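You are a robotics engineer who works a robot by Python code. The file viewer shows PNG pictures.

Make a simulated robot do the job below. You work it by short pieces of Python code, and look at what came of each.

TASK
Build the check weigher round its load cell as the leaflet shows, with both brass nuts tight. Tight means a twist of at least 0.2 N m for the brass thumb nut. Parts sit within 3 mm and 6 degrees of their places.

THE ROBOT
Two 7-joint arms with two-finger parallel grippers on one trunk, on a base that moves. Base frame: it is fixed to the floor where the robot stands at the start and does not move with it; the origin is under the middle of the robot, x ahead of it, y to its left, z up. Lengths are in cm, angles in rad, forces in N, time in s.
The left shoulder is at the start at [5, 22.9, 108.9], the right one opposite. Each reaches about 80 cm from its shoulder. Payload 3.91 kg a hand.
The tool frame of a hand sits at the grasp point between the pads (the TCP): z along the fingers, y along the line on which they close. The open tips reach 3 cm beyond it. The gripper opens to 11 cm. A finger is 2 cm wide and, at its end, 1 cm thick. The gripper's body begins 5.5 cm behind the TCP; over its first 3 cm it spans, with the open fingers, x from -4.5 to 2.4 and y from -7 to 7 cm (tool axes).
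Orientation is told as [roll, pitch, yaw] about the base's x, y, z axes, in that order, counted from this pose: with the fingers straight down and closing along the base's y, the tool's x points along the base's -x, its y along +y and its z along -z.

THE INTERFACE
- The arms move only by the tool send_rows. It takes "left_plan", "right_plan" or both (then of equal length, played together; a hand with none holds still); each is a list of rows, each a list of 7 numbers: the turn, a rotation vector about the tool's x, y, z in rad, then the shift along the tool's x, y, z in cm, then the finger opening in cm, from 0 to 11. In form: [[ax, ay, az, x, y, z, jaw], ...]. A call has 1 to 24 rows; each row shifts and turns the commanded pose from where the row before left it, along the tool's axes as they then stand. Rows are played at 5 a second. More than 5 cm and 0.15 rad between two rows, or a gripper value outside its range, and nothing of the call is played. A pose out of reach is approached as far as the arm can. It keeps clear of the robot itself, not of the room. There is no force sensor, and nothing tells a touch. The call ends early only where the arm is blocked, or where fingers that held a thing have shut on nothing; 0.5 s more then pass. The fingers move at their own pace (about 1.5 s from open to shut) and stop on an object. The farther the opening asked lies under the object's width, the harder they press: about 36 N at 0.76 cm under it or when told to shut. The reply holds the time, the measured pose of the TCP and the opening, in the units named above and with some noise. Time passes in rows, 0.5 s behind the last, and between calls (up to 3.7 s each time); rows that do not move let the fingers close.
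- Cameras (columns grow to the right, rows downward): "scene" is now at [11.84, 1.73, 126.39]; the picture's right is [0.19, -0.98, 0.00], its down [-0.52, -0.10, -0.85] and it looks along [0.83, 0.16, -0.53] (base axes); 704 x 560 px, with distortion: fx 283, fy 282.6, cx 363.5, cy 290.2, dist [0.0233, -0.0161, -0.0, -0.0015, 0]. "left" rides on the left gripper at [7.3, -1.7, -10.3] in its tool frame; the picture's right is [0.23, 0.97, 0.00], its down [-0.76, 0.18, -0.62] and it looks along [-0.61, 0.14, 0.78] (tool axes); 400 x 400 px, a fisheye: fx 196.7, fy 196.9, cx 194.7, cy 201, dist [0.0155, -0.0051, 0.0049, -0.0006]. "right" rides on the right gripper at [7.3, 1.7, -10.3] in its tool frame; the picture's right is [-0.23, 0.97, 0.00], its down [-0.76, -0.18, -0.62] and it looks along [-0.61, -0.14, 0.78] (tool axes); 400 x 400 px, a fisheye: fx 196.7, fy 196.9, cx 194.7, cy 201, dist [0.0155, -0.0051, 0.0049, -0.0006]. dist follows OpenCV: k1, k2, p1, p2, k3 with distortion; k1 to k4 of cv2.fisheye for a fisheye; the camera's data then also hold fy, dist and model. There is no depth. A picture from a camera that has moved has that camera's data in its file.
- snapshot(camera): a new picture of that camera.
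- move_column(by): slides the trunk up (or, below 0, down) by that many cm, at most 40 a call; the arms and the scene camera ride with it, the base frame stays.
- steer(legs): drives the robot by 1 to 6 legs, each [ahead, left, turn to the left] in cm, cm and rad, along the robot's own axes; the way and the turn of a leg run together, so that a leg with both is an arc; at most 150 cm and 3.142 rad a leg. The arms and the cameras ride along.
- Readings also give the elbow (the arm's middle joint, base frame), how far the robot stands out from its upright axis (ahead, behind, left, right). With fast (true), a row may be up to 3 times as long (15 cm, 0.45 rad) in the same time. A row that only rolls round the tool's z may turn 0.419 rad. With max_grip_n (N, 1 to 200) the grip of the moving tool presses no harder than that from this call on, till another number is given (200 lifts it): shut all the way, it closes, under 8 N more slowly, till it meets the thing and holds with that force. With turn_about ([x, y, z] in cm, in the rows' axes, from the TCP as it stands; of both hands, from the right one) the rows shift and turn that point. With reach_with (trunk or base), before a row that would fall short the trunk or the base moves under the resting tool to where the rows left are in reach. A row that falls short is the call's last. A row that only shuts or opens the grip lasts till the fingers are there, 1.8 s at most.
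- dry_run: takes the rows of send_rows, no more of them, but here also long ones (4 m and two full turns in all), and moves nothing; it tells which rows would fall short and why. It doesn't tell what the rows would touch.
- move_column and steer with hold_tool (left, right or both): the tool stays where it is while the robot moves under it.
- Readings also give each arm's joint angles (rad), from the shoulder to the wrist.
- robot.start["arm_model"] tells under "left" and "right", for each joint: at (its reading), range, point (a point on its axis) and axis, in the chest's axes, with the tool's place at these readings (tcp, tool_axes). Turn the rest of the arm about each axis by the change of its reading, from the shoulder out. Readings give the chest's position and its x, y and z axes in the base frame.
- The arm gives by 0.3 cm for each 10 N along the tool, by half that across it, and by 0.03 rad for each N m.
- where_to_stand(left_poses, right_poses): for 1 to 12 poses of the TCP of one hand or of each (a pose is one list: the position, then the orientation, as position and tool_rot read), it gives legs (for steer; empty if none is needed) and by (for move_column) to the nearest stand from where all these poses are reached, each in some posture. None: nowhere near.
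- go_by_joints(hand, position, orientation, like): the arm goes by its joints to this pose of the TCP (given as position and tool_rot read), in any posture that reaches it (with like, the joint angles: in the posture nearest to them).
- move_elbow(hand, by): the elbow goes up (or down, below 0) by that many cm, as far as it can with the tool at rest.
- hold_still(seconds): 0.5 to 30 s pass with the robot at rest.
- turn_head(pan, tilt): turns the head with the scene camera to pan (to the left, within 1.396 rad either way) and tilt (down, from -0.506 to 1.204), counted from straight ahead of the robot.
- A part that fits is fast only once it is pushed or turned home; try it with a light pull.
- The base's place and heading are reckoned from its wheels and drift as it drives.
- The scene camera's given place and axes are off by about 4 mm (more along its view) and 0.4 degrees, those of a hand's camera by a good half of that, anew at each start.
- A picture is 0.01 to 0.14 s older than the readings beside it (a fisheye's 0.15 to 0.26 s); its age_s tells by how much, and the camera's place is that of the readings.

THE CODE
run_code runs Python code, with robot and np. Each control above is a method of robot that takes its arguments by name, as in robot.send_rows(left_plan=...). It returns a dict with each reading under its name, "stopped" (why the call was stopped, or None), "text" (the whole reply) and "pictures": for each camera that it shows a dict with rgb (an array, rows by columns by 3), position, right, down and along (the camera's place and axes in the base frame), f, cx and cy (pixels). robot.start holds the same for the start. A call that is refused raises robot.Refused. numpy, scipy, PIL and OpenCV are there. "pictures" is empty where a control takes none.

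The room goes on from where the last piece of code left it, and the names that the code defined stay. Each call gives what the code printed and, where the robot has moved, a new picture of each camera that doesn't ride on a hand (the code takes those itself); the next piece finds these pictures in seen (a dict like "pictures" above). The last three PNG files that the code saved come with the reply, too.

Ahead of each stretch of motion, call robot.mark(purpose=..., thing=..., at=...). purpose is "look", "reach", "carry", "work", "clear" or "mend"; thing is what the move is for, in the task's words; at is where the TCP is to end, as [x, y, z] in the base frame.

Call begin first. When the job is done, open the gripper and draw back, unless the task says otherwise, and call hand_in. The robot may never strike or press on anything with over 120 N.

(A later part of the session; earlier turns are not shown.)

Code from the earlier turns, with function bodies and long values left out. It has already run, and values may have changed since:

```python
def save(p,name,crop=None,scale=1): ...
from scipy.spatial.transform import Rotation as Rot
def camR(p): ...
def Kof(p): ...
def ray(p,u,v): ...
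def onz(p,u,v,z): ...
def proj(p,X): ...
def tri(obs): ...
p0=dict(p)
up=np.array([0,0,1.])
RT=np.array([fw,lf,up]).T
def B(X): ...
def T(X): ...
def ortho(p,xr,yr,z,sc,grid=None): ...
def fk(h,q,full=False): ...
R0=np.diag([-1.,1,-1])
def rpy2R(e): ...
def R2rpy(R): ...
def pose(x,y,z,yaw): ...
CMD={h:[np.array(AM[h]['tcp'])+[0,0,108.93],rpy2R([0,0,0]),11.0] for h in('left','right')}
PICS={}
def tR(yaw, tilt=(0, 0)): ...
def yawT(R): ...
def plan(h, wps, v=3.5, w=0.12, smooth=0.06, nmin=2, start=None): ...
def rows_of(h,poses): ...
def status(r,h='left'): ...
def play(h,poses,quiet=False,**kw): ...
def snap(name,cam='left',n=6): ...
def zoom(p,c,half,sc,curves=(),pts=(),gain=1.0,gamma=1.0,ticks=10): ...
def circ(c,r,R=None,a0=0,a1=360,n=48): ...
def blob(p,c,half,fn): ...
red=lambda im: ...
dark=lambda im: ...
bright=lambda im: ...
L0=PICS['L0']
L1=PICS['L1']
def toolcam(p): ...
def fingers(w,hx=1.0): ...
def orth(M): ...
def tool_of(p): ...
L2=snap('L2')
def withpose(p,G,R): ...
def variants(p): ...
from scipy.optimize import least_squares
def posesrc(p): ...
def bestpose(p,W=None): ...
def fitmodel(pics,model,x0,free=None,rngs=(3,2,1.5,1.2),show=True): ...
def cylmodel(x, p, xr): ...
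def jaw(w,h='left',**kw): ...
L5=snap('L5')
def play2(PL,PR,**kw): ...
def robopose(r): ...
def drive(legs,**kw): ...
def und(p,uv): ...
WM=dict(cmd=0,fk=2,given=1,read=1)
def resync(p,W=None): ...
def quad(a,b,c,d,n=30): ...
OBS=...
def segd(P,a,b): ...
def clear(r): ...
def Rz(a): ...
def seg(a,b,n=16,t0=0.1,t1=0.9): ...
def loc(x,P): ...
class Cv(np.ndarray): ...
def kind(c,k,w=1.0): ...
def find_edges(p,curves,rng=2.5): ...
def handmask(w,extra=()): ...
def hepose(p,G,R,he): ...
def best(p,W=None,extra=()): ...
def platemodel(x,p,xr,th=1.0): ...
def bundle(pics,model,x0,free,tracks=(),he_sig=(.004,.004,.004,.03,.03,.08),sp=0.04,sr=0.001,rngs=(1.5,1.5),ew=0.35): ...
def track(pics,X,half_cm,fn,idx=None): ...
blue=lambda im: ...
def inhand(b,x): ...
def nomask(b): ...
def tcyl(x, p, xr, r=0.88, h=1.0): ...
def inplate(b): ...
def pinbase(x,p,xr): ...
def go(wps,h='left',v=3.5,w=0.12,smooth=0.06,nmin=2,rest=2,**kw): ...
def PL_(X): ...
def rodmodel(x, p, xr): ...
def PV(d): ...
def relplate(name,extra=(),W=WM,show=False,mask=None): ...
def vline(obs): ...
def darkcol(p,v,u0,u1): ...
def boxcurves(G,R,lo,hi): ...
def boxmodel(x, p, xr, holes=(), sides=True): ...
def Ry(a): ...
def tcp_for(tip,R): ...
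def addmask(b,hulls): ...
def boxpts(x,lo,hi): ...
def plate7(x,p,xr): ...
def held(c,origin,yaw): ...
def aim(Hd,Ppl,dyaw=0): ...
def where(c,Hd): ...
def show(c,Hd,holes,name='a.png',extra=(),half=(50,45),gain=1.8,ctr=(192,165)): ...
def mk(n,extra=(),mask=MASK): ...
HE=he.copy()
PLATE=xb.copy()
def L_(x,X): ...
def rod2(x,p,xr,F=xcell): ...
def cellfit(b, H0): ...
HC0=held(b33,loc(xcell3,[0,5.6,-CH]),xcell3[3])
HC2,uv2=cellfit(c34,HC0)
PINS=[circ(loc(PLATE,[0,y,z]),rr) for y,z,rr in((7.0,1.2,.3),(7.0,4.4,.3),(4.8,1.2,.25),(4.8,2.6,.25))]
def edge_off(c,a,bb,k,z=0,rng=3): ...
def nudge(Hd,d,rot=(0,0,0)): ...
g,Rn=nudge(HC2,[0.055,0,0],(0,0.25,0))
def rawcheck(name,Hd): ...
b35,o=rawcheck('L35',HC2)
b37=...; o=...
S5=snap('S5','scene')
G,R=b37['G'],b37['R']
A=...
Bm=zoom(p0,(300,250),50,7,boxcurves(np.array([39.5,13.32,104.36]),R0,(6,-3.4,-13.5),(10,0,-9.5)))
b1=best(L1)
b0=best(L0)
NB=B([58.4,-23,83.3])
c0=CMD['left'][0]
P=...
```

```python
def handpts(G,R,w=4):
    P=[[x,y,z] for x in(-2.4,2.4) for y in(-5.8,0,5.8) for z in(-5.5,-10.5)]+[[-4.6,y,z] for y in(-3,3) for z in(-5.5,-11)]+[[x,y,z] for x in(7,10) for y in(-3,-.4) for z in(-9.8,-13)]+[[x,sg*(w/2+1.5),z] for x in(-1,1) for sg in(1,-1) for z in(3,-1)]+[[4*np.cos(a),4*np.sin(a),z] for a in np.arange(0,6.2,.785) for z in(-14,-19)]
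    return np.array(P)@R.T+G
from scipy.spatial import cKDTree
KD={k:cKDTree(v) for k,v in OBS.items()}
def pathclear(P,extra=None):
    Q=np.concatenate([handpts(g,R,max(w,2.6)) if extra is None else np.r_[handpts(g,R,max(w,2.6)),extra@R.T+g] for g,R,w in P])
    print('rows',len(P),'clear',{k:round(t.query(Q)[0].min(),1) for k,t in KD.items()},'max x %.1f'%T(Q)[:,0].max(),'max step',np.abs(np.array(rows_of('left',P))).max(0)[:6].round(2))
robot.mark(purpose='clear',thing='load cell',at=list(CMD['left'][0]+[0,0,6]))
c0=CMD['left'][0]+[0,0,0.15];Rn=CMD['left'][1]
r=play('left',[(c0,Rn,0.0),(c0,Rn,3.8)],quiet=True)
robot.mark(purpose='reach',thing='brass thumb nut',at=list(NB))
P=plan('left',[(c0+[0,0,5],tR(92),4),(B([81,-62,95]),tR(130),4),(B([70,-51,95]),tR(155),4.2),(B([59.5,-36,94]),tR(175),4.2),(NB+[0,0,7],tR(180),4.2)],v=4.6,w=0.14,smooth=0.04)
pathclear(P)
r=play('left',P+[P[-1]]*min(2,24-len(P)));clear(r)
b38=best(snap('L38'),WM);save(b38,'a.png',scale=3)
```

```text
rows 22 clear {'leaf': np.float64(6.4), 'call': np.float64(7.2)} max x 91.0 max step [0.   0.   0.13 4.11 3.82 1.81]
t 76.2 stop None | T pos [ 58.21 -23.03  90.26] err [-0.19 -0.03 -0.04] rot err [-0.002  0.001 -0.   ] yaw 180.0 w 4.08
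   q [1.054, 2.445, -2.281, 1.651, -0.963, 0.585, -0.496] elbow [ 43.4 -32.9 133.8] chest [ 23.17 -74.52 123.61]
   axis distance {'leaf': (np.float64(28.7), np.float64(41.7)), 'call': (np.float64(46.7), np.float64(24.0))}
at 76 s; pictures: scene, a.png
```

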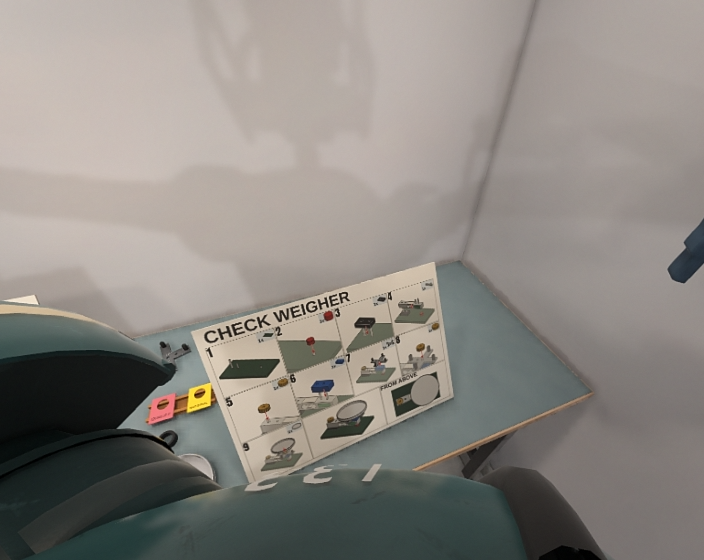

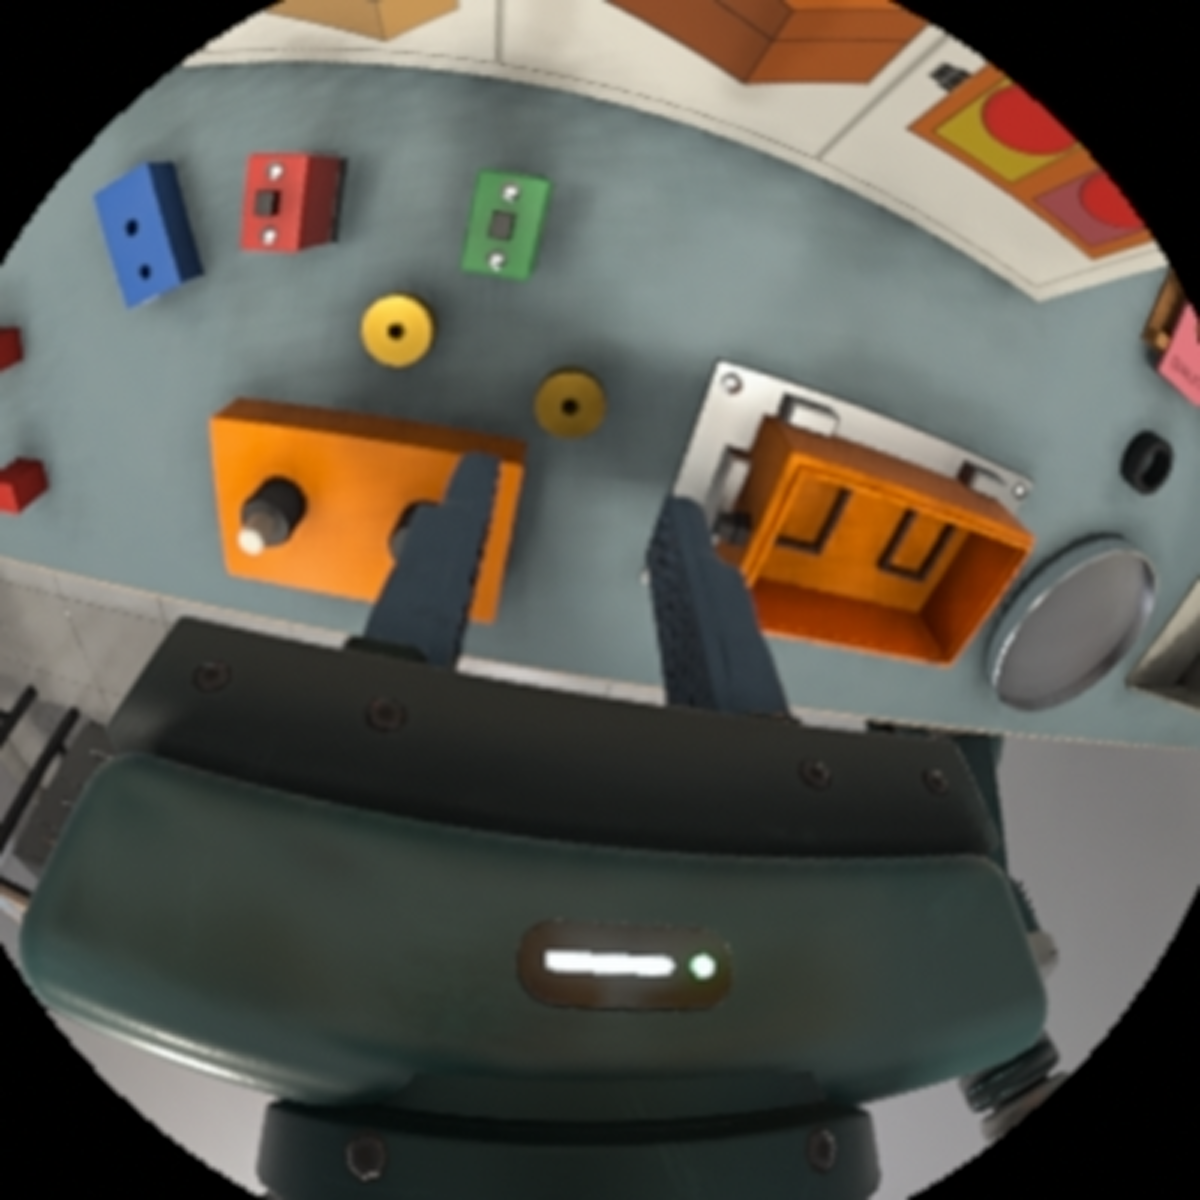

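```python
def nutmodel(x,p,xr): return cylmodel(x,p,xr)
def nuthole(b,X): return track([b],X,.55,dark)[0][1]
u=blob(b38,(189.5,135.3),5,dark)[0];N=onz(b38,*u,81.25);print(T(N),'lid corner',T(onz(b38,175,147,80)))
xn=fitmodel([b38],nutmodel,np.r_[T(N),1.3,1.2],free=[0,1,3,4])
r=go([(np.r_[N[:2],85.3],None,4.2)],v=2.0)
b39=best(snap('L39'),WM);u2=nuthole(b39,N);N2=onz(b39,*u2,81.25);print(T(N2))
xn=fitmodel([b39],nutmodel,np.r_[T(N2),1.3,1.2],free=[0,1,3,4])
for X in(onz(b38,131.5,110,81.25),onz(b38,43.7,75.7,81.6),onz(b38,48,90.3,81.6)):
    Y,e=tri([(b,*nuthole(b,X)) for b in(b38,b39)]) if proj(b39,X)[0].min()>12 else (X,None);print(T(Y),e)
save(zoom(b39,(192,165),45,12,nutmodel(xn,b39,xn),gain=1.5),'a.png')
```

```text
[ 58.694 -22.639  81.25 ] lid corner [ 56.508 -21.406  80.   ]
fit [ 58.724 -22.632  81.25    1.202  -0.007] rms 0.15
t 77.5 stop None | T pos [ 58.53 -22.7   85.44] err [-0.17 -0.06  0.14] rot err [-0.002  0.001 -0.   ] yaw 180.0 w 4.08
   q [1.197, 2.351, -2.429, 1.541, -0.967, 0.524, -0.501] elbow [ 45.4 -31.6 129.6] chest [ 23.17 -74.52 123.61]
[ 58.606 -22.737  81.25 ]
fit [ 58.626 -22.716  81.25    1.221   0.936] rms 0.19
[ 60.392 -16.468  81.706] [array([0.3, 0.2]), array([-0.4, -0.3])]
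[63.607 -5.739 81.801] [array([0.1, 0.4]), array([-0.1, -0.4])]
[61.936 -6.386 81.8  ] [array([0.1, 0.4]), array([-0.2, -0.5])]
at 78 s; pictures: scene, a.png
```

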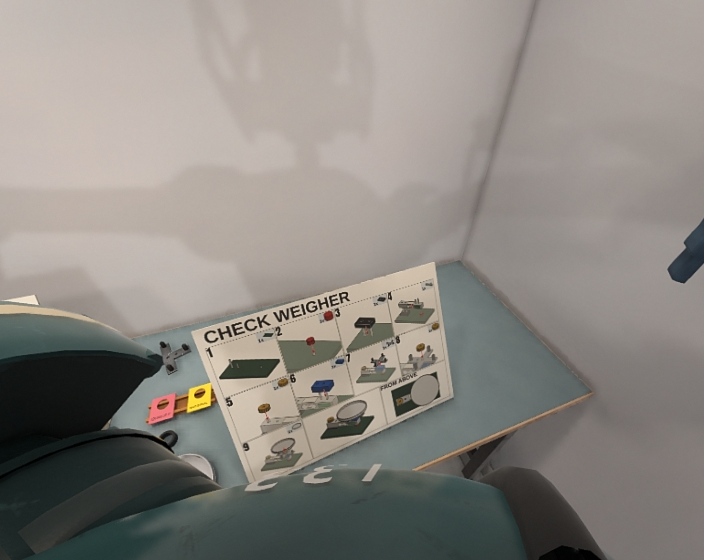

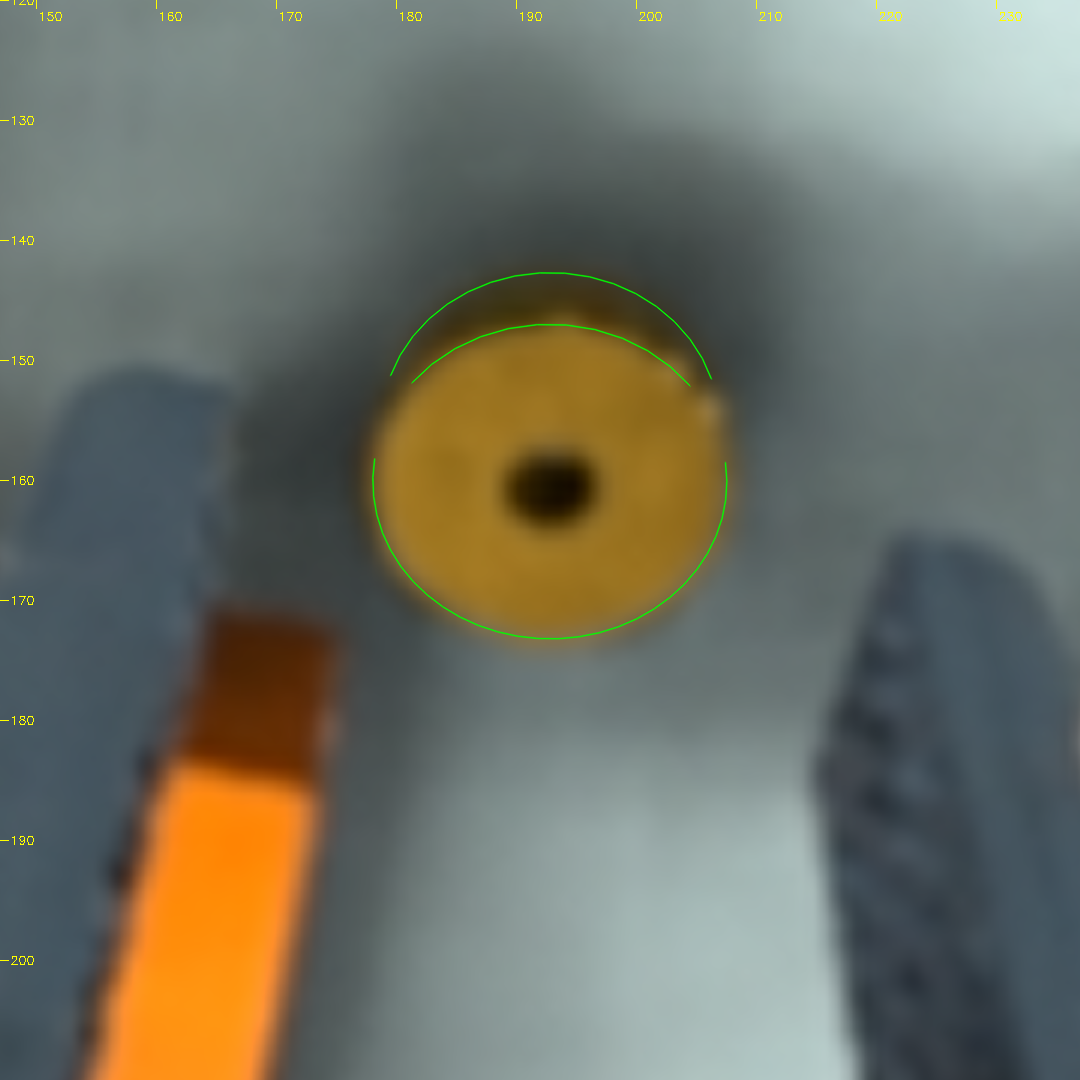

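```python
b5=best(L5);b2=best(L2,WM);b1=best(L1);b0=best(L0)
save(np.hstack([zoom(b5,(130,230),(110,70),3.2,ticks=20,gain=1.4),zoom(b1,(130,200),(110,70),3.2,ticks=20,gain=1.4)]),'a.png')
save(np.hstack([zoom(b0,(245,195),(70,45),5,ticks=20,gain=1.2)[:448],zoom(b39,(140,110),(140,89.6),2.5,ticks=20,gain=1.2)[:448]]),'b.png')
```

```text
at 78 s; pictures: a.png, b.png
```

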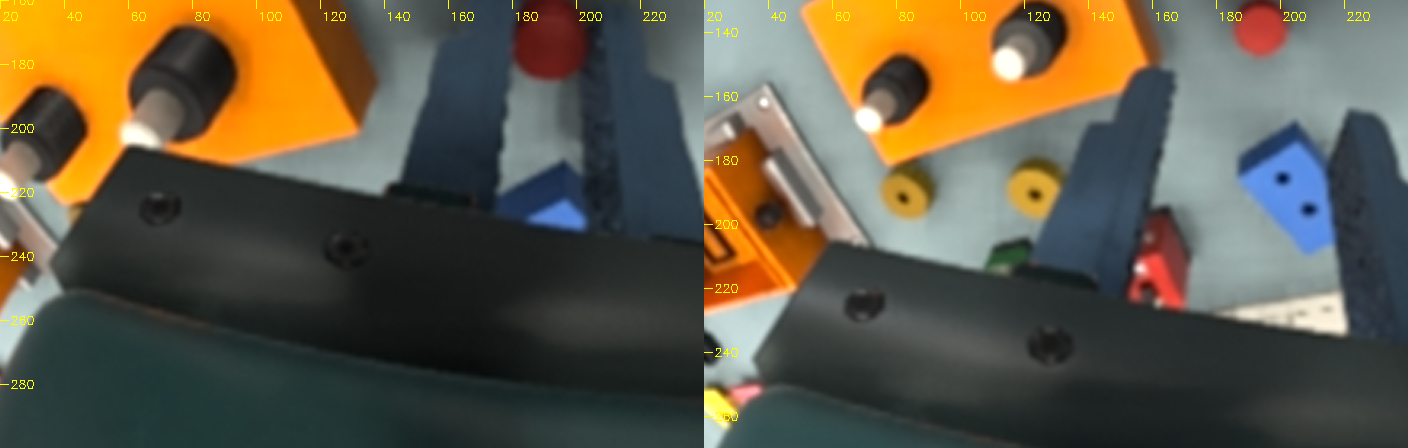

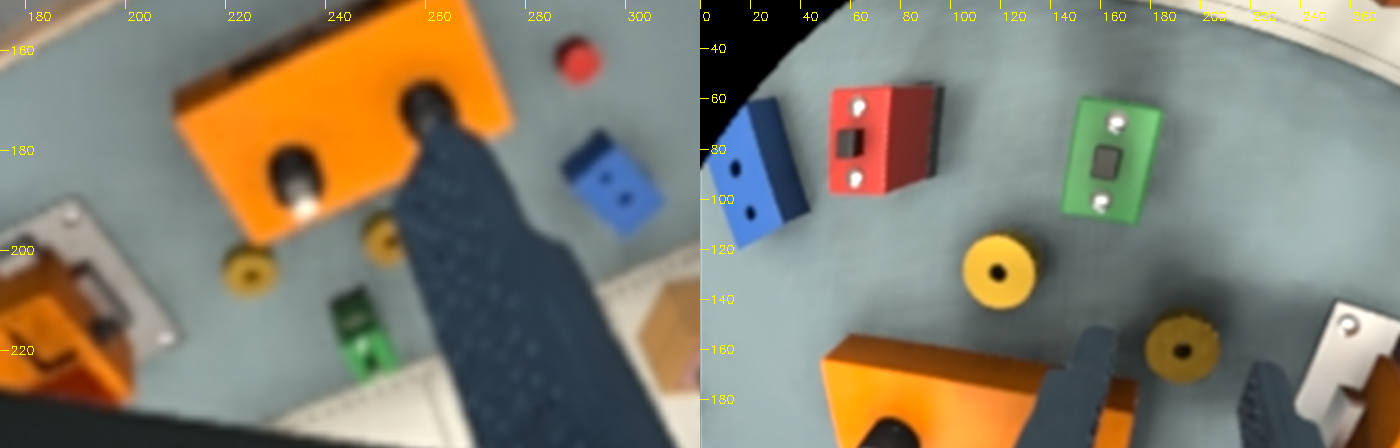

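```python
def pba(pics,tracks,sig,old):
    nv=len(pics);X0=np.array([tri([(pics[i],*uv) for i,uv in t])[0] for t in tracks]);piv=B([58,-15,0])
    def cams(y):
        g=y[:4];d=y[4:4+6*nv].reshape(nv,6);out=[]
        for p,dd,o in zip(pics,d,old):
            G=p['G']+dd[:3];R=Rot.from_rotvec(dd[3:]).as_matrix()@p['R']
            if o: G=Rz(g[3])@(G-piv)+piv+g[:3];R=Rz(g[3])@R
            out.append(hepose(p,G,R,HE))
        return out,d
    def res(y):
        C,d=cams(y);X=y[4+6*nv:].reshape(-1,3)
        return np.r_[np.concatenate([(proj(C[i],X[j])[0]-uv)/0.2 for j,t in enumerate(tracks) for i,uv in t]),(d/np.array([[a]*3+[.0015]*3 for a in sig])).ravel(),y[:4]/[2,2,.15,1]]
    o=least_squares(res,np.r_[np.zeros(4+6*nv),X0.ravel()],x_scale='jac',loss='soft_l1',f_scale=1.5);C,d=cams(o.x);X=o.x[4+6*nv:].reshape(-1,3)
    print('shift',T(o.x[:3]),o.x[3],'\n',T(d[:,:3]))
    for j,t in enumerate(tracks): print(' pt',T(X[j]),[round(float(np.linalg.norm(proj(C[i],X[j])[0]-uv)),2) for i,uv in t])
    return C,X
PP=[b0,b1,b2,b38,b39]
def bl(i,uv,h,fn=dark):
    c=uv
    for k in range(2): c=blob(PP[i],c,h,fn)[0]
    return (i,c)
TR=[[bl(0,(225,205),2),bl(1,(82.5,192),3),bl(3,(189.5,135.3),5),bl(4,(192.8,160.7),6)],
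    [bl(1,(123.5,191),4),bl(3,(131.5,110),5),bl(4,(119,129),5)],
    [bl(0,(296,185.5),2),bl(1,(201,185.5),4),bl(2,(201,225),4),bl(3,(48,90.3),4),bl(4,(20,105.5),4)],
    [bl(0,(300,190),2),bl(1,(209,195),4),bl(3,(43.7,75.7),4),bl(4,(14,87.5),4)],
    [bl(0,(208.3,217.5),2,bright),bl(3,(243.3,127),4,bright),bl(4,(259.5,150),4,bright)],
    [bl(0,(189,192.7),2,bright),bl(1,(38.7,162),3,bright)],
    [bl(1,(115.3,150),7,blue),bl(3,(83.5,179.5),6,blue)]]
Cn,Xn=pba(PP,TR,[.05,.25,.07,.12,.05],[1,1,1,0,0])
print('nut rel. hand',T(Xn[0]-Cn[-1]['G']),'G',T(b39['G']))
```

```text
shift [ 0.214  0.594 -0.002] 0.14898239138695918 
 [[ 0.018  0.003  0.01 ]
 [-0.054  0.03   0.125]
 [-0.031 -0.009 -0.03 ]
 [-0.052 -0.094  0.142]
 [ 0.007  0.014 -0.02 ]]
 pt [ 58.67  -22.712  81.369] [0.38, 0.08, 0.43, 0.16]
 pt [ 60.248 -16.389  81.364] [0.06, 0.23, 0.13]
 pt [61.883 -6.325 81.729] [0.37, 0.07, 0.03, 0.14, 0.02]
 pt [63.574 -5.68  81.752] [0.19, 0.05, 0.06, 0.11]
 pt [ 60.795 -28.097  80.462] [0.33, 2.18, 0.29]
 pt [ 52.091 -27.998  80.564] [0.09, 0.06]
 pt [ 53.44  -12.57   85.263] [0.03, 0.04]
nut rel. hand [ 0.115 -0.064 -4.001] G [ 58.548 -22.662  85.39 ]
at 78 s; pictures: none, as the robot has not moved
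```

```python
d=Xn[0]-Cn[-1]['G'];c0=CMD['left'][0]
r=go([(c0+[d[0],d[1],-1.88],None,3.8)],v=1.0)
b40=best(snap('L40'),WM);N=onz(b40,*nuthole(b40,b40['G']-[0,0,2.12]),b40['G'][2]-2.12);print(b40['R'].T@(N-b40['G']))
if np.linalg.norm((N-b40['G'])[:2])<0.15:
    r=jaw(0,max_grip_n=30)
    b41=best(snap('L41'),WM)
    PP=[b0,b1,b2,b38,b39,b41]
    TR2=[list(t) for t in TR]
    for j,h,fn in((1,6,dark),(4,5,bright)): TR2[j].append(bl(5,proj(b41,Xn[j])[0],h,fn))
    Cn2,Xn2=pba(PP,TR2,[.05,.25,.07,.12,.05,.05],[1,1,1,0,0,0]);c41=nomask(Cn2[-1])
    N=onz(c41,*nuthole(c41,c41['G']-[0,0,2.12]),Xn2[0][2]);NUT_in=c41['R'].T@(N-c41['G']);print('hole',NUT_in)
    xn=fitmodel([c41],nutmodel,np.r_[T(N),1.2,1.1],free=[0,1,3,4]);print('rim',inhand(c41,xn))
    save(zoom(c41,(192,175),35,14,nutmodel(xn,c41,xn),gain=1.8),'a.png')
```

```text
t 78.6 stop None | T pos [ 58.62 -22.75  83.48] err [-0.19 -0.04  0.06] rot err [ 0.009 -0.002 -0.   ] yaw 180.0 w 3.78
   q [1.25, 2.316, -2.494, 1.51, -0.974, 0.487, -0.49] elbow [ 46.4 -31.6 128.1] chest [ 23.17 -74.52 123.61]
[0.081 0.028 2.12 ]
t 79.6 stop None | T pos [ 58.62 -22.75  83.48] err [-0.19 -0.04  0.06] rot err [ 0.009 -0.002 -0.   ] yaw 180.0 w 2.33
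   q [1.248, 2.316, -2.494, 1.51, -0.974, 0.485, -0.49] elbow [ 46.4 -31.6 128.1] chest [ 23.18 -74.51 123.61]
shift [ 0.23   0.601 -0.004] 0.15349877425475444 
 [[ 0.019  0.002  0.011]
 [-0.051  0.034  0.123]
 [-0.033 -0.007 -0.032]
 [-0.035 -0.086  0.126]
 [ 0.008  0.023 -0.023]
 [-0.002 -0.008  0.004]]
 pt [ 58.682 -22.703  81.377] [0.37, 0.12, 0.34, 0.1]
 pt [ 60.273 -16.383  81.347] [0.05, 0.27, 0.15, 0.28]
 pt [61.908 -6.318 81.713] [0.36, 0.06, 0.03, 0.12, 0.01]
 pt [63.6   -5.673 81.734] [0.21, 0.05, 0.03, 0.11]
 pt [ 60.776 -28.074  80.518] [0.34, 2.6, 0.24, 0.31]
 pt [ 52.111 -27.996  80.558] [0.07, 0.05]
 pt [ 53.462 -12.564  85.25 ] [0.05, 0.06]
hole [ 0.117 -0.006  2.124]
fit [ 58.762 -22.677  81.377   1.22    0.926] rms 0.31
rim [ 0.126 -0.017  2.124]
at 80 s; pictures: scene, a.png
```

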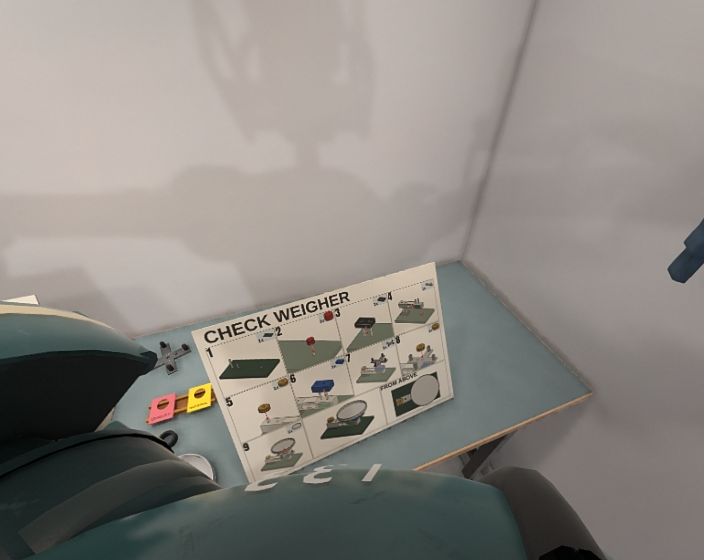

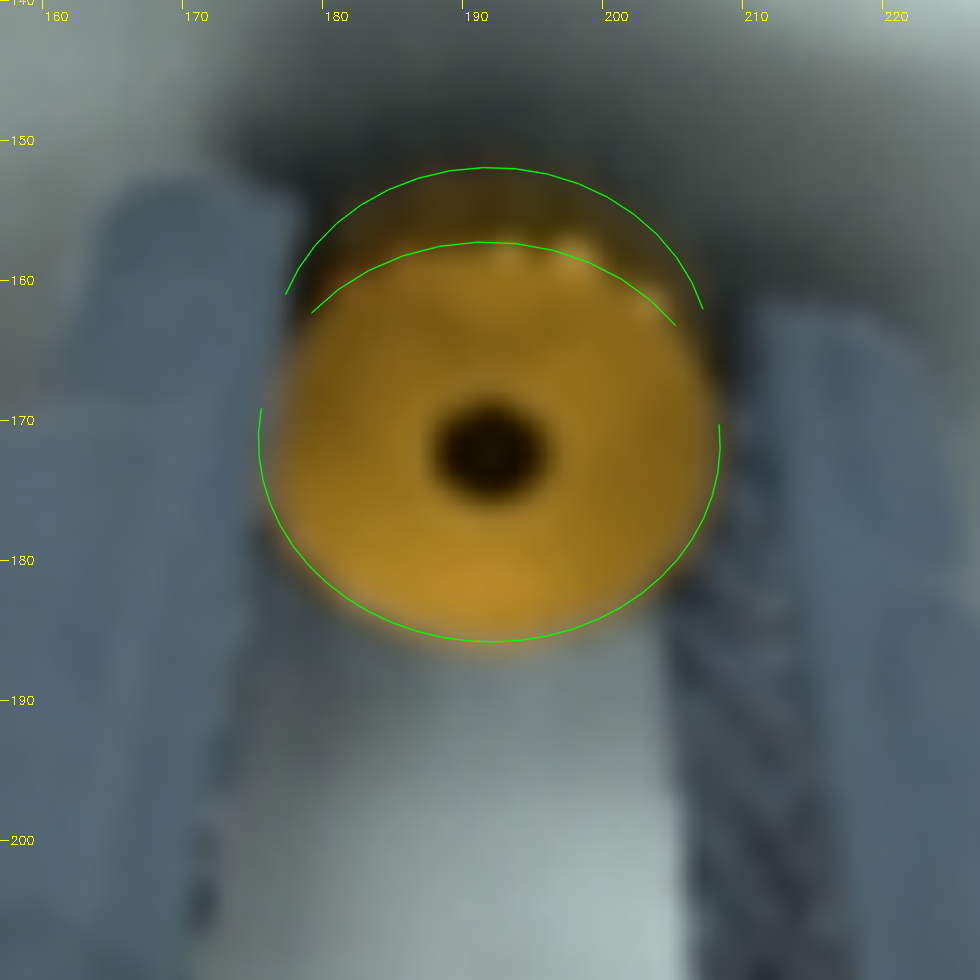

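```python
NH=1.05
up_in=c41['R'].T@up
Ra=Rot.align_vectors([up_in],[[0,0,-1]])[0].as_matrix()
HN=dict(t=np.array([0.12,-0.01,2.124])-NH*up_in,R=Ra@R0.T);print(HN)
def aimN(Hd,Ppl,yaw):
    R=RT@Rz(yaw)@Hd['R'].T;return loc(PLATE,Ppl)-R@Hd['t'],R
tg,Rg=aimN(HN,[0.03,7.03,8.0],265)
robot.mark(purpose='carry',thing='brass thumb nut',at=list(aimN(HN,[0.03,7.03,4.1],265)[0]))
c0=CMD['left'][0]
P=plan('left',[(c0+[0,0,8],None,None),(B([60,-35,95]),tR(180),None),(B([70,-51,96]),tR(195),None),(B([81,-63,96]),tR(230),None),(tg+[0,0,1.5],tR(262),None),(tg,Rg,None)],v=4.6,w=0.14,smooth=0.04)
pathclear(P)
r=play('left',P+[P[-1]]*(24-len(P)));clear(r)
if len(P)>21: r=robot.hold_still(seconds=0.5);status(r)
MASK=[boxpts(PLATE,(-1.4,-5.7,0),(1.4,8.5,3.5)),boxpts(PLATE,(-.4,-4,3.4),(.4,-1.5,6.8))]
nutH=[np.r_[circ([0.1,0,2.1],1.25,np.eye(3)),circ([0.1,0,3.3],1.25,np.eye(3))]]
PLATE[4:]=[11.0,19.0]
c42=relplate('L42',nutH,mask=MASK,show=True);where(c42,HN);where(c42['raw'],HN)
CELLC=[circ(loc(PLATE,[0,y,z]),rr) for y,z,rr in((7.0,3.45,.3),(7.0,4.4,.3),(4.8,3.45,.3),(-3.6,3.45,.3),(-3.6,6.65,.3),(-1.8,3.45,.25),(-1.8,5.75,.25))]
save(zoom(c42,(195,190),(90,80),6.5,platemodel(PLATE,c42,PLATE)+CELLC,ticks=20,gain=1.2),'a.png')
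save(zoom(c42,proj(c42,loc(PLATE,[0,7,4]))[0],22,22,CELLC,gain=1.2),'b.png')
```

```text
{'t': array([ 0.118, -0.001,  3.174]), 'R': array([[-1.   ,  0.   ,  0.002],
       [-0.   ,  1.   , -0.008],
       [-0.002, -0.008, -1.   ]])}
rows 24 clear {'leaf': np.float64(6.9), 'call': np.float64(6.1)} max x 91.2 max step [0.   0.   0.12 2.38 3.83 2.44]
t 84.9 stop None | T pos [ 84.97 -77.57  92.83] err [-0.17  0.08  0.17] rot err [ 0.004 -0.007 -0.003] yaw -95.2 w 2.33
   q [-0.998, 2.525, 0.016, 1.55, -0.62, 0.604, 2.281] elbow [ 71.5 -65.5 135.5] chest [ 23.18 -74.51 123.63]
   axis distance {'leaf': (np.float64(24.6), np.float64(18.2)), 'call': (np.float64(40.4), np.float64(36.2))}
t 85.4 stop None | T pos [ 84.98 -77.57  92.82] err [-0.16  0.08  0.16] rot err [ 0.004 -0.007 -0.003] yaw -95.2 w 2.33
   q [-0.998, 2.525, 0.016, 1.548, -0.62, 0.604, 2.279] elbow [ 71.5 -65.5 135.5] chest [ 23.18 -74.51 123.63]
fit [ 84.876 -84.548  81.64   -1.349  11.     19.   ] rms 0.06
L42 plate [ 84.876 -84.548  81.64   -1.349] G-cmd [-0.161  0.052  0.154] | G in plate [-0.061  6.95  11.176] vis-cmd [-0.11   0.047  0.002]
   part at [-0.059  7.083  8.002] rot deg [  0.43  -0.18 -93.83]
   part at [-0.111  7.086  8.154] rot deg [  0.43  -0.18 -93.75]
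at 85 s; pictures: scene, a.png, b.png
```

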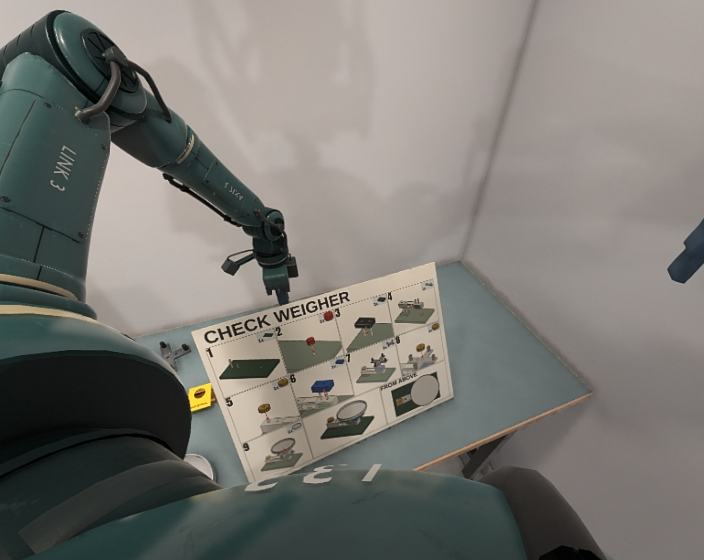

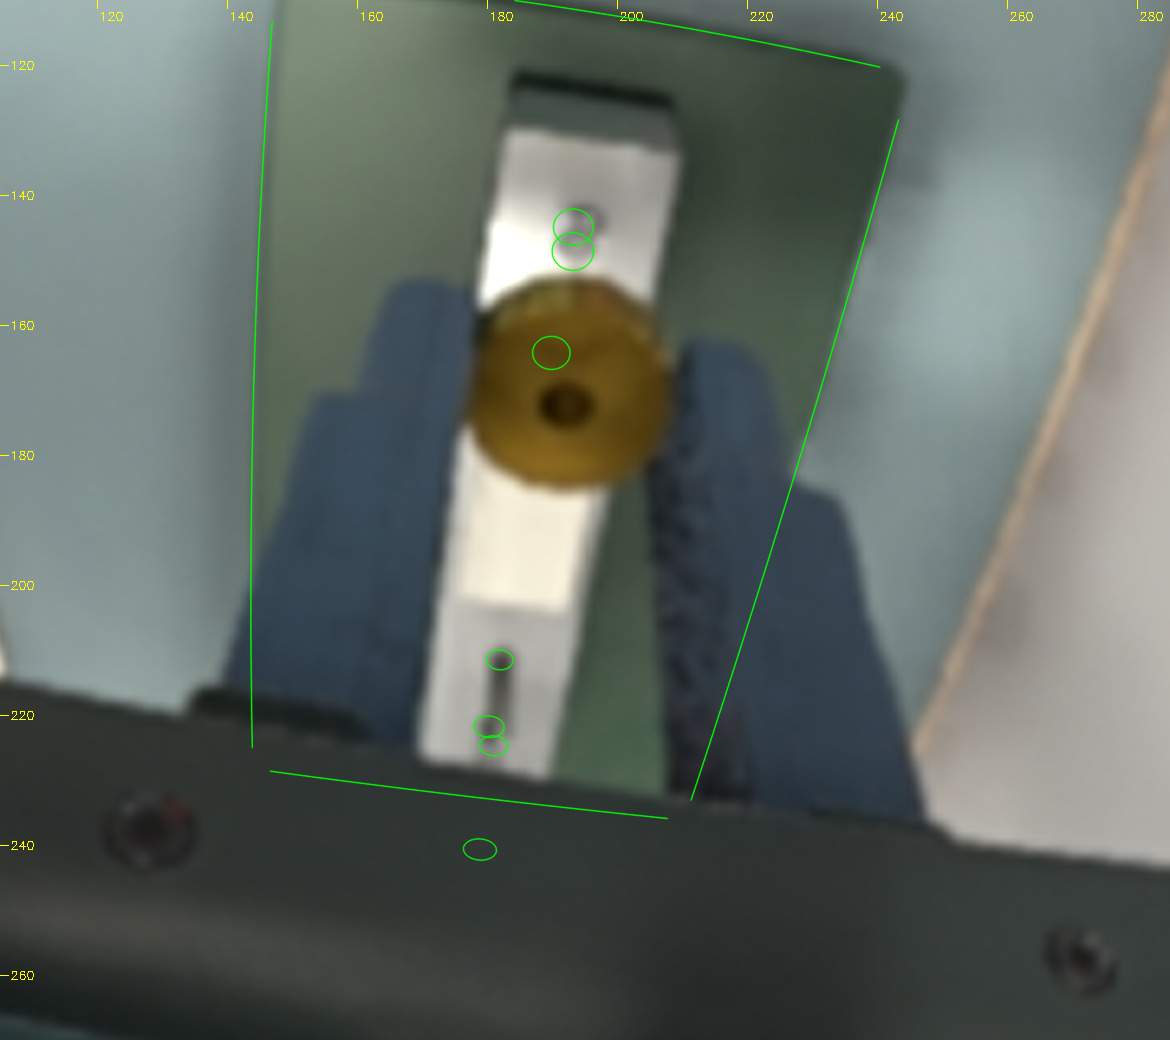

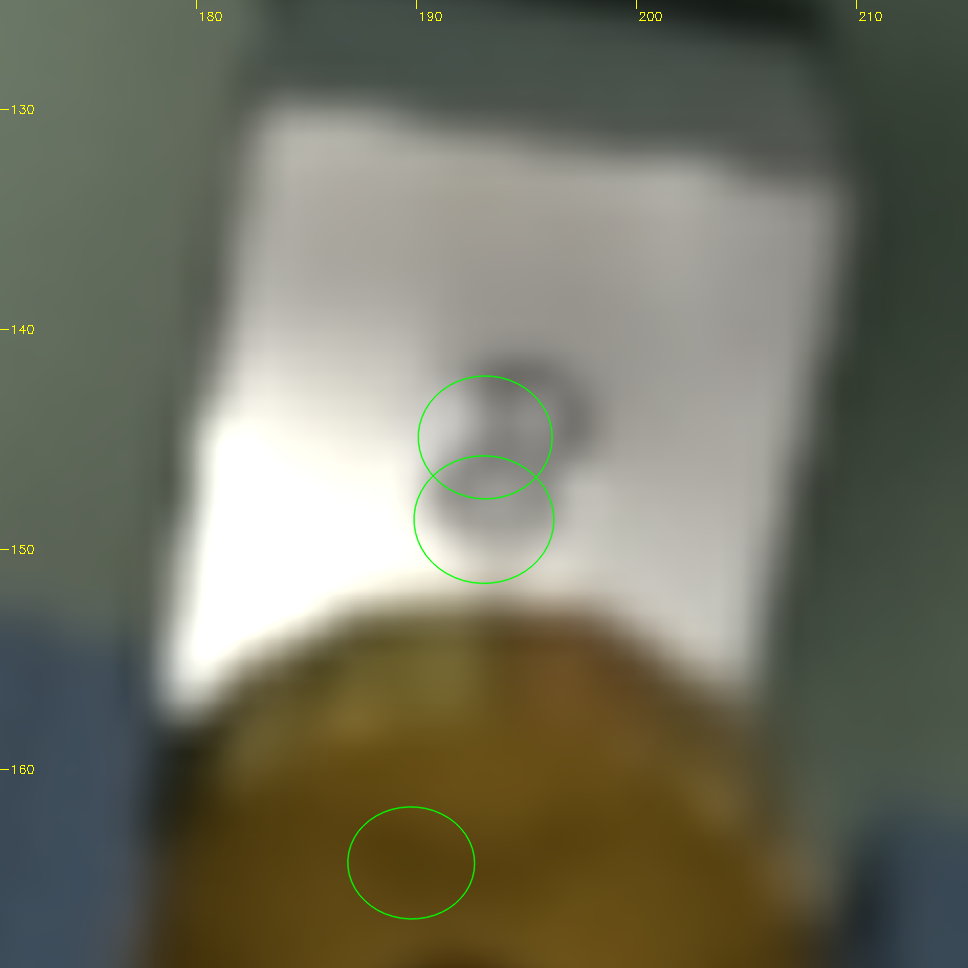

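```python
def cellend(x,p,xr):  # stud x,y (plate frame), z top, yaw, half width
    F=np.r_[T(loc(PLATE,x[:3])),PLATE[3]+x[3]];w=x[4]
    return [loc(F,seg([-w,-12,0],[-w,1.2,0],60,0,1)),loc(F,seg([w,-12,0],[w,1.2,0],60,0,1)),loc(F,seg([-1.1,1.4+(w-1.3),0],[1.1,1.4+(w-1.3),0],14,0,1))]
def cellview(c,extra):
    q=dict(c);q['mask']=handmask(c['r']['left_width'],extra);return q
for c in(c42,c42['raw']):
    xe=fitmodel([cellview(c,nutH)],cellend,[0,7,3.45,0,1.3],free=[0,1,3,4]);o,a=where(c,HN);print('  needed',xe[:2]-o[:2])
def tiltof(c,Hd): v=(RT@Rz(PLATE[3])).T@c['R']@Hd['R'][:,2];return np.degrees([-v[1],v[0]])
print(tiltof(c42,HN),[(k,T(G-CMD['left'][0]).round(2).tolist(),T(Rot.from_matrix(R@CMD['left'][1].T).as_rotvec()).round(4).tolist()) for k,(G,R) in posesrc(PICS['L42']).items()])
g,Rn=nudge(HN,[0.12,-0.03,0],np.r_[-tiltof(c42,HN),0])
r=go([(g-[0,0,3.05],Rn,None)],v=1.2,rest=3)
c43=relplate('L43',nutH,mask=MASK,show=True)
for c in(c43,c43['raw']):
    xe=fitmodel([cellview(c,nutH)],cellend,[0,7,3.45,0,1.3],free=[0,1,3,4]);o,a=where(c,HN);print('  needed',xe[:2]-o[:2])
print(tiltof(c43,HN))
save(zoom(c,(195,170),(70,60),8,cellend(xe,c,xe)+CELLC,ticks=20,gain=1.2),'a.png')
```

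```text
fit [ 0.081  7.021  3.45  -0.15   1.304] rms 0.12
   part at [-0.059  7.083  8.002] rot deg [  0.43  -0.18 -93.83]
  needed [ 0.141 -0.062]
fit [ 0.039  6.963  3.45  -0.074  1.315] rms 0.14
   part at [-0.111  7.086  8.154] rot deg [  0.43  -0.18 -93.75]
  needed [ 0.15  -0.123]
[ 0.144 -0.385] [('cmd', [0.0, 0.0, 0.0], [0.0, 0.0, 0.0]), ('fk', [-0.07, 0.0, 0.18], [0.0014, -0.0072, -0.0022]), ('given', [-0.35, 0.13, 0.1], [0.0029, -0.006, -0.0049]), ('read', [-0.16, 0.08, 0.16], [0.0038, -0.0067, -0.003])]
t 86.8 stop None | T pos [ 85.11 -77.56  89.65] err [-0.17  0.12  0.04] rot err [-0.002 -0.009 -0.003] yaw -95.2 w 2.33
   q [-1.105, 2.456, 0.122, 1.496, -0.75, 0.606, 2.349] elbow [ 72.5 -64.3 132.5] chest [ 23.11 -74.55 123.59]
fit [ 84.894 -84.555  81.53   -1.324  11.     19.   ] rms 0.14
L43 plate [ 84.894 -84.555  81.53   -1.324] G-cmd [-0.158  0.064  0.097] | G in plate [0.068 6.946 8.179] vis-cmd [-0.122  0.066  0.055]
fit [ 0.051  7.033  3.45  -0.275  1.347] rms 0.08
   part at [0.054 7.058 5.005] rot deg [ -0.11  -0.26 -93.86]
  needed [-0.003 -0.024]
fit [ 0.017  7.01   3.45  -0.184  1.352] rms 0.08
   part at [0.017 7.055 5.046] rot deg [ -0.11  -0.26 -93.76]
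  needed [-0.    -0.045]
[-0.236 -0.091]
at 87 s; pictures: scene, a.png
```

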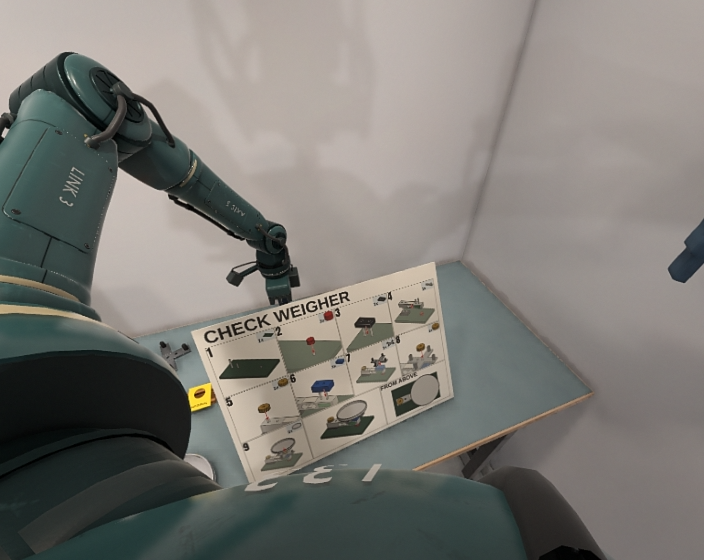

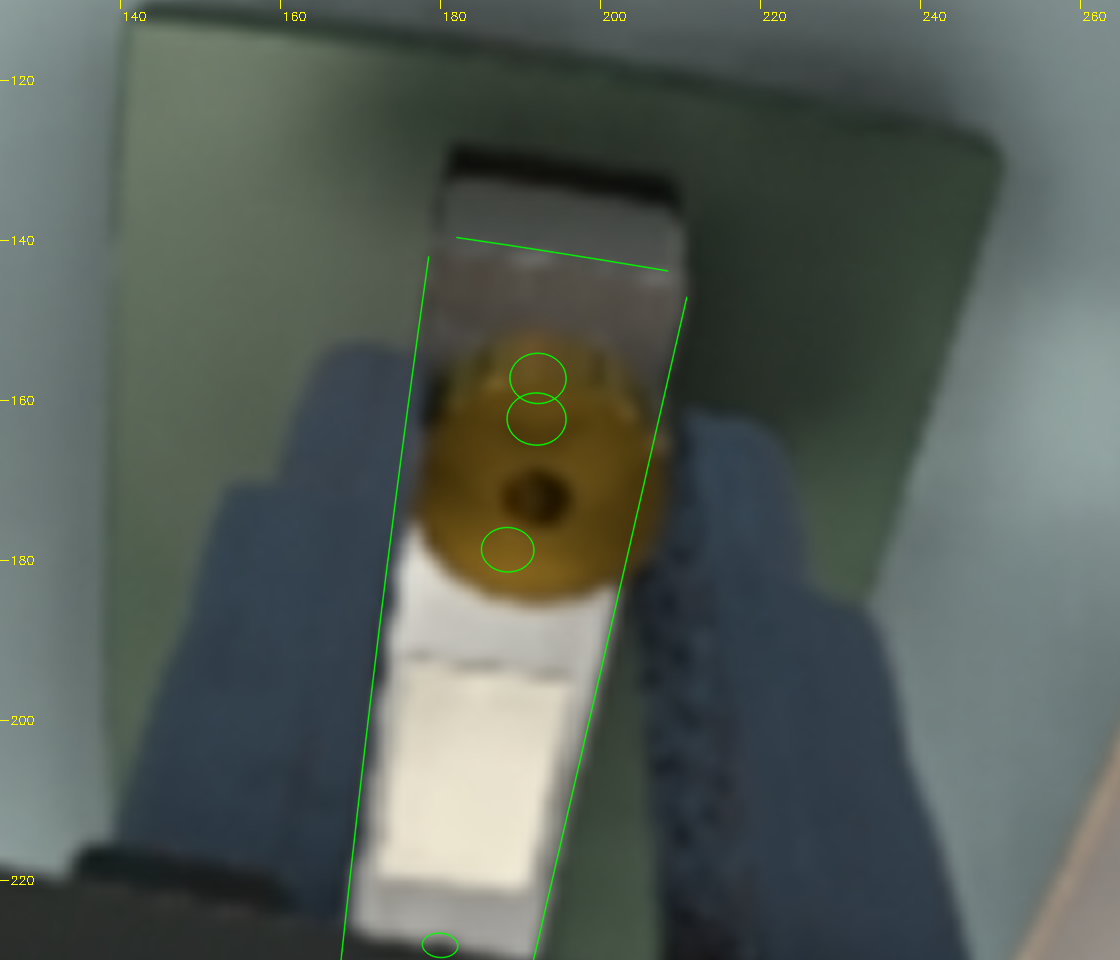

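```python
c0=CMD['left'][0]+PV([0,-0.035,0])
r=go([(c0-[0,0,0.3],None,None),(c0-[0,0,1.1],None,None)],v=0.35)
def nutcheck(name,Hd=None):
    Hd=Hd or HN
    c=relplate(name,nutH,mask=MASK);o,a=where(c,Hd);o2=PL_(c['raw']['G']+c['raw']['R']@Hd['t']);oc=PL_(CMD['left'][0]+CMD['left'][1]@Hd['t'])
    print('   raw',o2,'cmd',oc,'tilt',tiltof(c,Hd),'hole px',blob(c,(192,172.3),6,dark));return c
c44=nutcheck('L44');print(r['text'])
save(zoom(c44,(195,170),(70,60),8,CELLC,ticks=20,gain=1.3),'a.png')
```

```text
t 88.3 stop None | T pos [ 85.17 -77.75  88.77] err [-0.11 -0.04  0.26] rot err [ 0.    -0.002 -0.002] yaw -95.1 w 2.32
   q [-1.147, 2.426, 0.178, 1.471, -0.808, 0.628, 2.379] elbow [ 72.8 -64.2 131.4] chest [ 23.08 -74.6  123.47]
L44 plate [ 84.915 -84.645  81.49   -1.394] G-cmd [-0.14  -0.019  0.237] | G in plate [0.057 6.918 7.259] vis-cmd [-0.133  0.074  0.235]
   part at [0.021 7.036 4.085] rot deg [ -0.35   0.12 -93.74]
   raw [0.016 6.943 4.087] cmd [0.15  6.965 3.85 ] tilt [-0.133  0.297] hole px (array([191.967, 172.207]), np.float64(3.478726311526618))
time: 88.3
left_position: [115.2, 5.32, 88.77]
left_tool_rot: [-0.013, -0.001, -0.874]
left_width: 2.32
left_joint angles: [-1.147, 2.426, 0.178, 1.471, -0.808, 0.628, 2.379]
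left_elbow: [96.91, 6.16, 131.38]
right_position: [110.71, -56.75, 124.6]
right_tool_rot: [-0.001, -0.001, -0.009]
right_width: 11.03
right_joint angles: [2.08, 0.787, -1.581, 1.749, -1.145, 1.845, -2.122]
right_elbow: [94.02, -79.85, 134.74]
left joints allow a turn about the tool's z of: [5.411, -0.698]
trunk travel left (down, up): [-45.5, 4.8]
robot x, y, heading: [69.07, -36.26, -0.008]
stands out: [51.6, 29.5, 49.5, 49.7]
chest position: [69.09, -36.39, 123.47]
chest axes: [[1.0, -0.0088, 0.0002], [0.0088, 1.0, 0.0002], [-0.0002, -0.0002, 1.0]]
head pan, tilt: [0.45, 0.75]
at 88 s; pictures: scene, a.png
```

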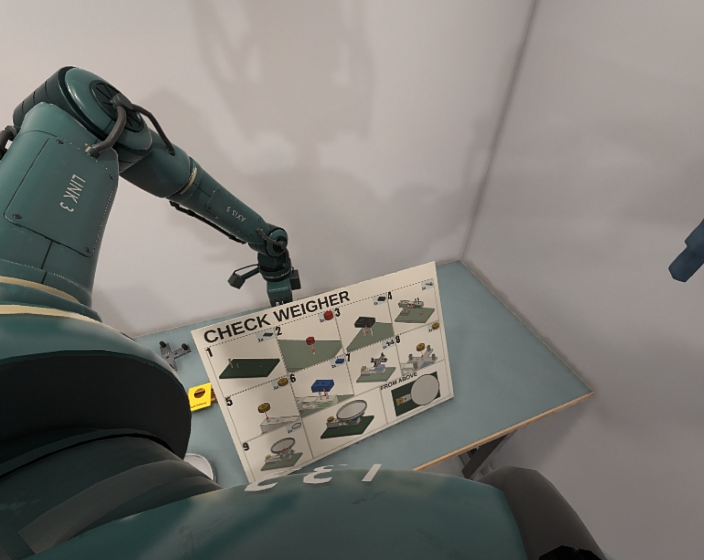

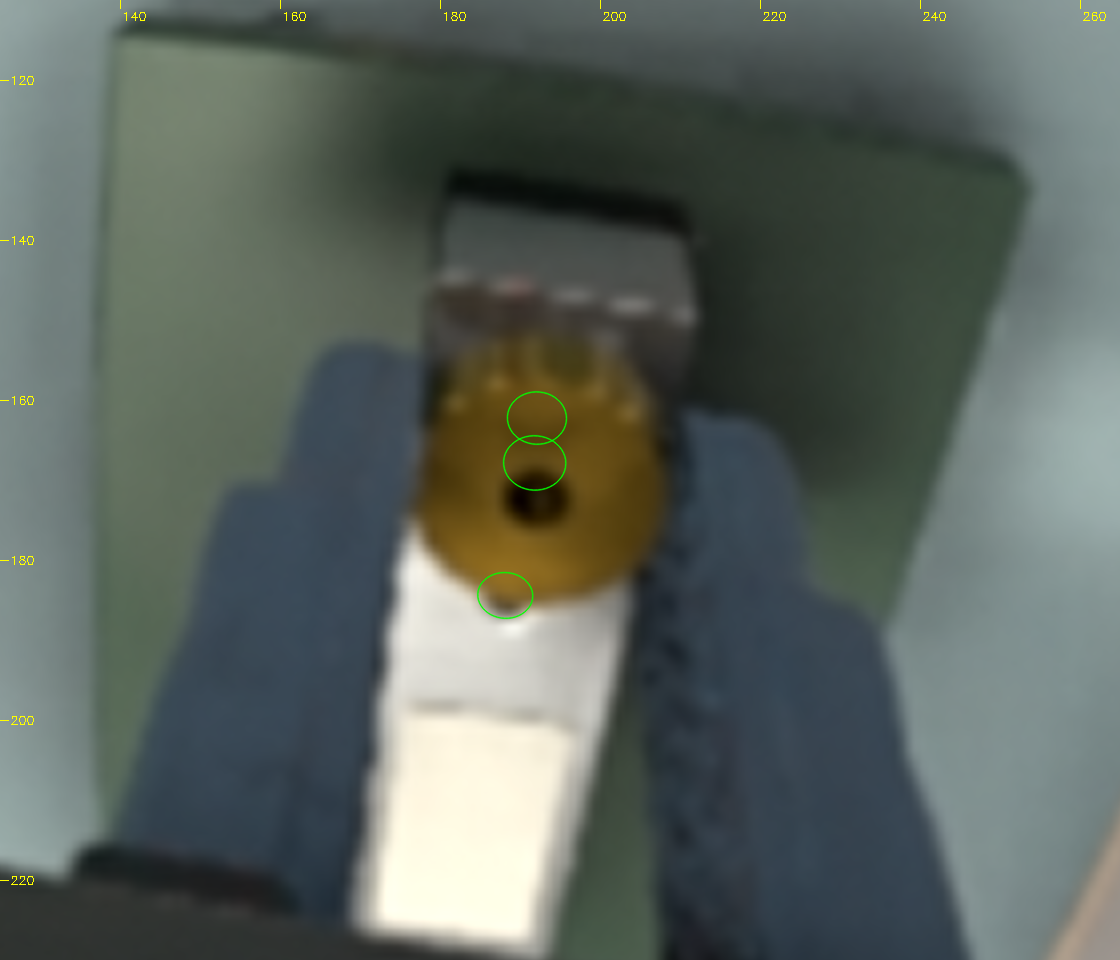

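```python
def turnposes(Hd,deg,dz,step=0.26,jawv=None,d=(0,0),start=None):
    G,R,J=start or CMD['left'];o=G+R@Hd['t'];n=max(2,int(np.ceil(abs(np.radians(deg))/step*1.2)))
    tt=(np.arange(n)+.5)/n;sp=np.minimum(1,np.minimum(tt,1-tt)/0.18+0.1);ss=np.cumsum(sp)/sp.sum();out=[]
    for f in ss:
        Rn=Rz(deg*f)@R;out.append((o+PV([d[0],d[1],dz])*f-Rn@Hd['t'],Rn,J if jawv is None else jawv))
    return out
def turn(deg,dz,Hd=None,step=0.26,d=(0,0),rest=2,**kw):
    P=turnposes(Hd or HN,deg,dz,step,d=d);return play('left',P+[P[-1]]*rest,fast=step>0.145,**kw)
def lag(c):
    b=c['raw'];f=lambda R:Rot.from_matrix(R@b['cmd'][1].T).as_rotvec()[2]
    print('   yaw lag: vision %.4f'%f(c['R']),{k:round(float(f(R)),4) for k,(G,R) in posesrc(PICS[c['name']]).items() if k!='cmd'})
_nc=nutcheck
def nutcheck(name,Hd=None):
    c=_nc(name,Hd);c['name']=name;lag(c);return c
robot.mark(purpose='work',thing='brass thumb nut',at=list(CMD['left'][0]-[0,0,0.6]))
r=turn(-175,-0.12,max_grip_n=22)
c45=nutcheck('L45')
save(zoom(c45,(195,170),(70,60),8,CELLC,ticks=20,gain=1.3),'a.png')
```

```text
t 91.8 stop None | T pos [ 85.   -77.51  88.58] err [-0.19 -0.03  0.19] rot err [ 0.003 -0.005  0.   ] yaw 90.0 w 2.33
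   q [-1.155, 2.363, 0.248, 1.503, -0.998, 0.644, -0.541] elbow [ 73.3 -62.2 131. ] chest [ 23.01 -74.48 123.65]
L45 plate [ 84.833 -84.528  81.523  -1.938] G-cmd [-0.188  0.092  0.303] | G in plate [-0.069  7.143  7.173] vis-cmd [-0.166  0.069  0.269]
   part at [-0.005  7.04   3.999] rot deg [-0.2  -0.74 91.98]
   raw [-0.028  7.062  4.033] cmd [0.15  6.965 3.73 ] tilt [ 0.351 -0.587] hole px (array([191.834, 172.216]), np.float64(3.537696391090408))
   yaw lag: vision 0.0097 {'fk': 0.0016, 'given': -0.0006, 'read': 0.0002}
at 92 s; pictures: scene, a.png
```

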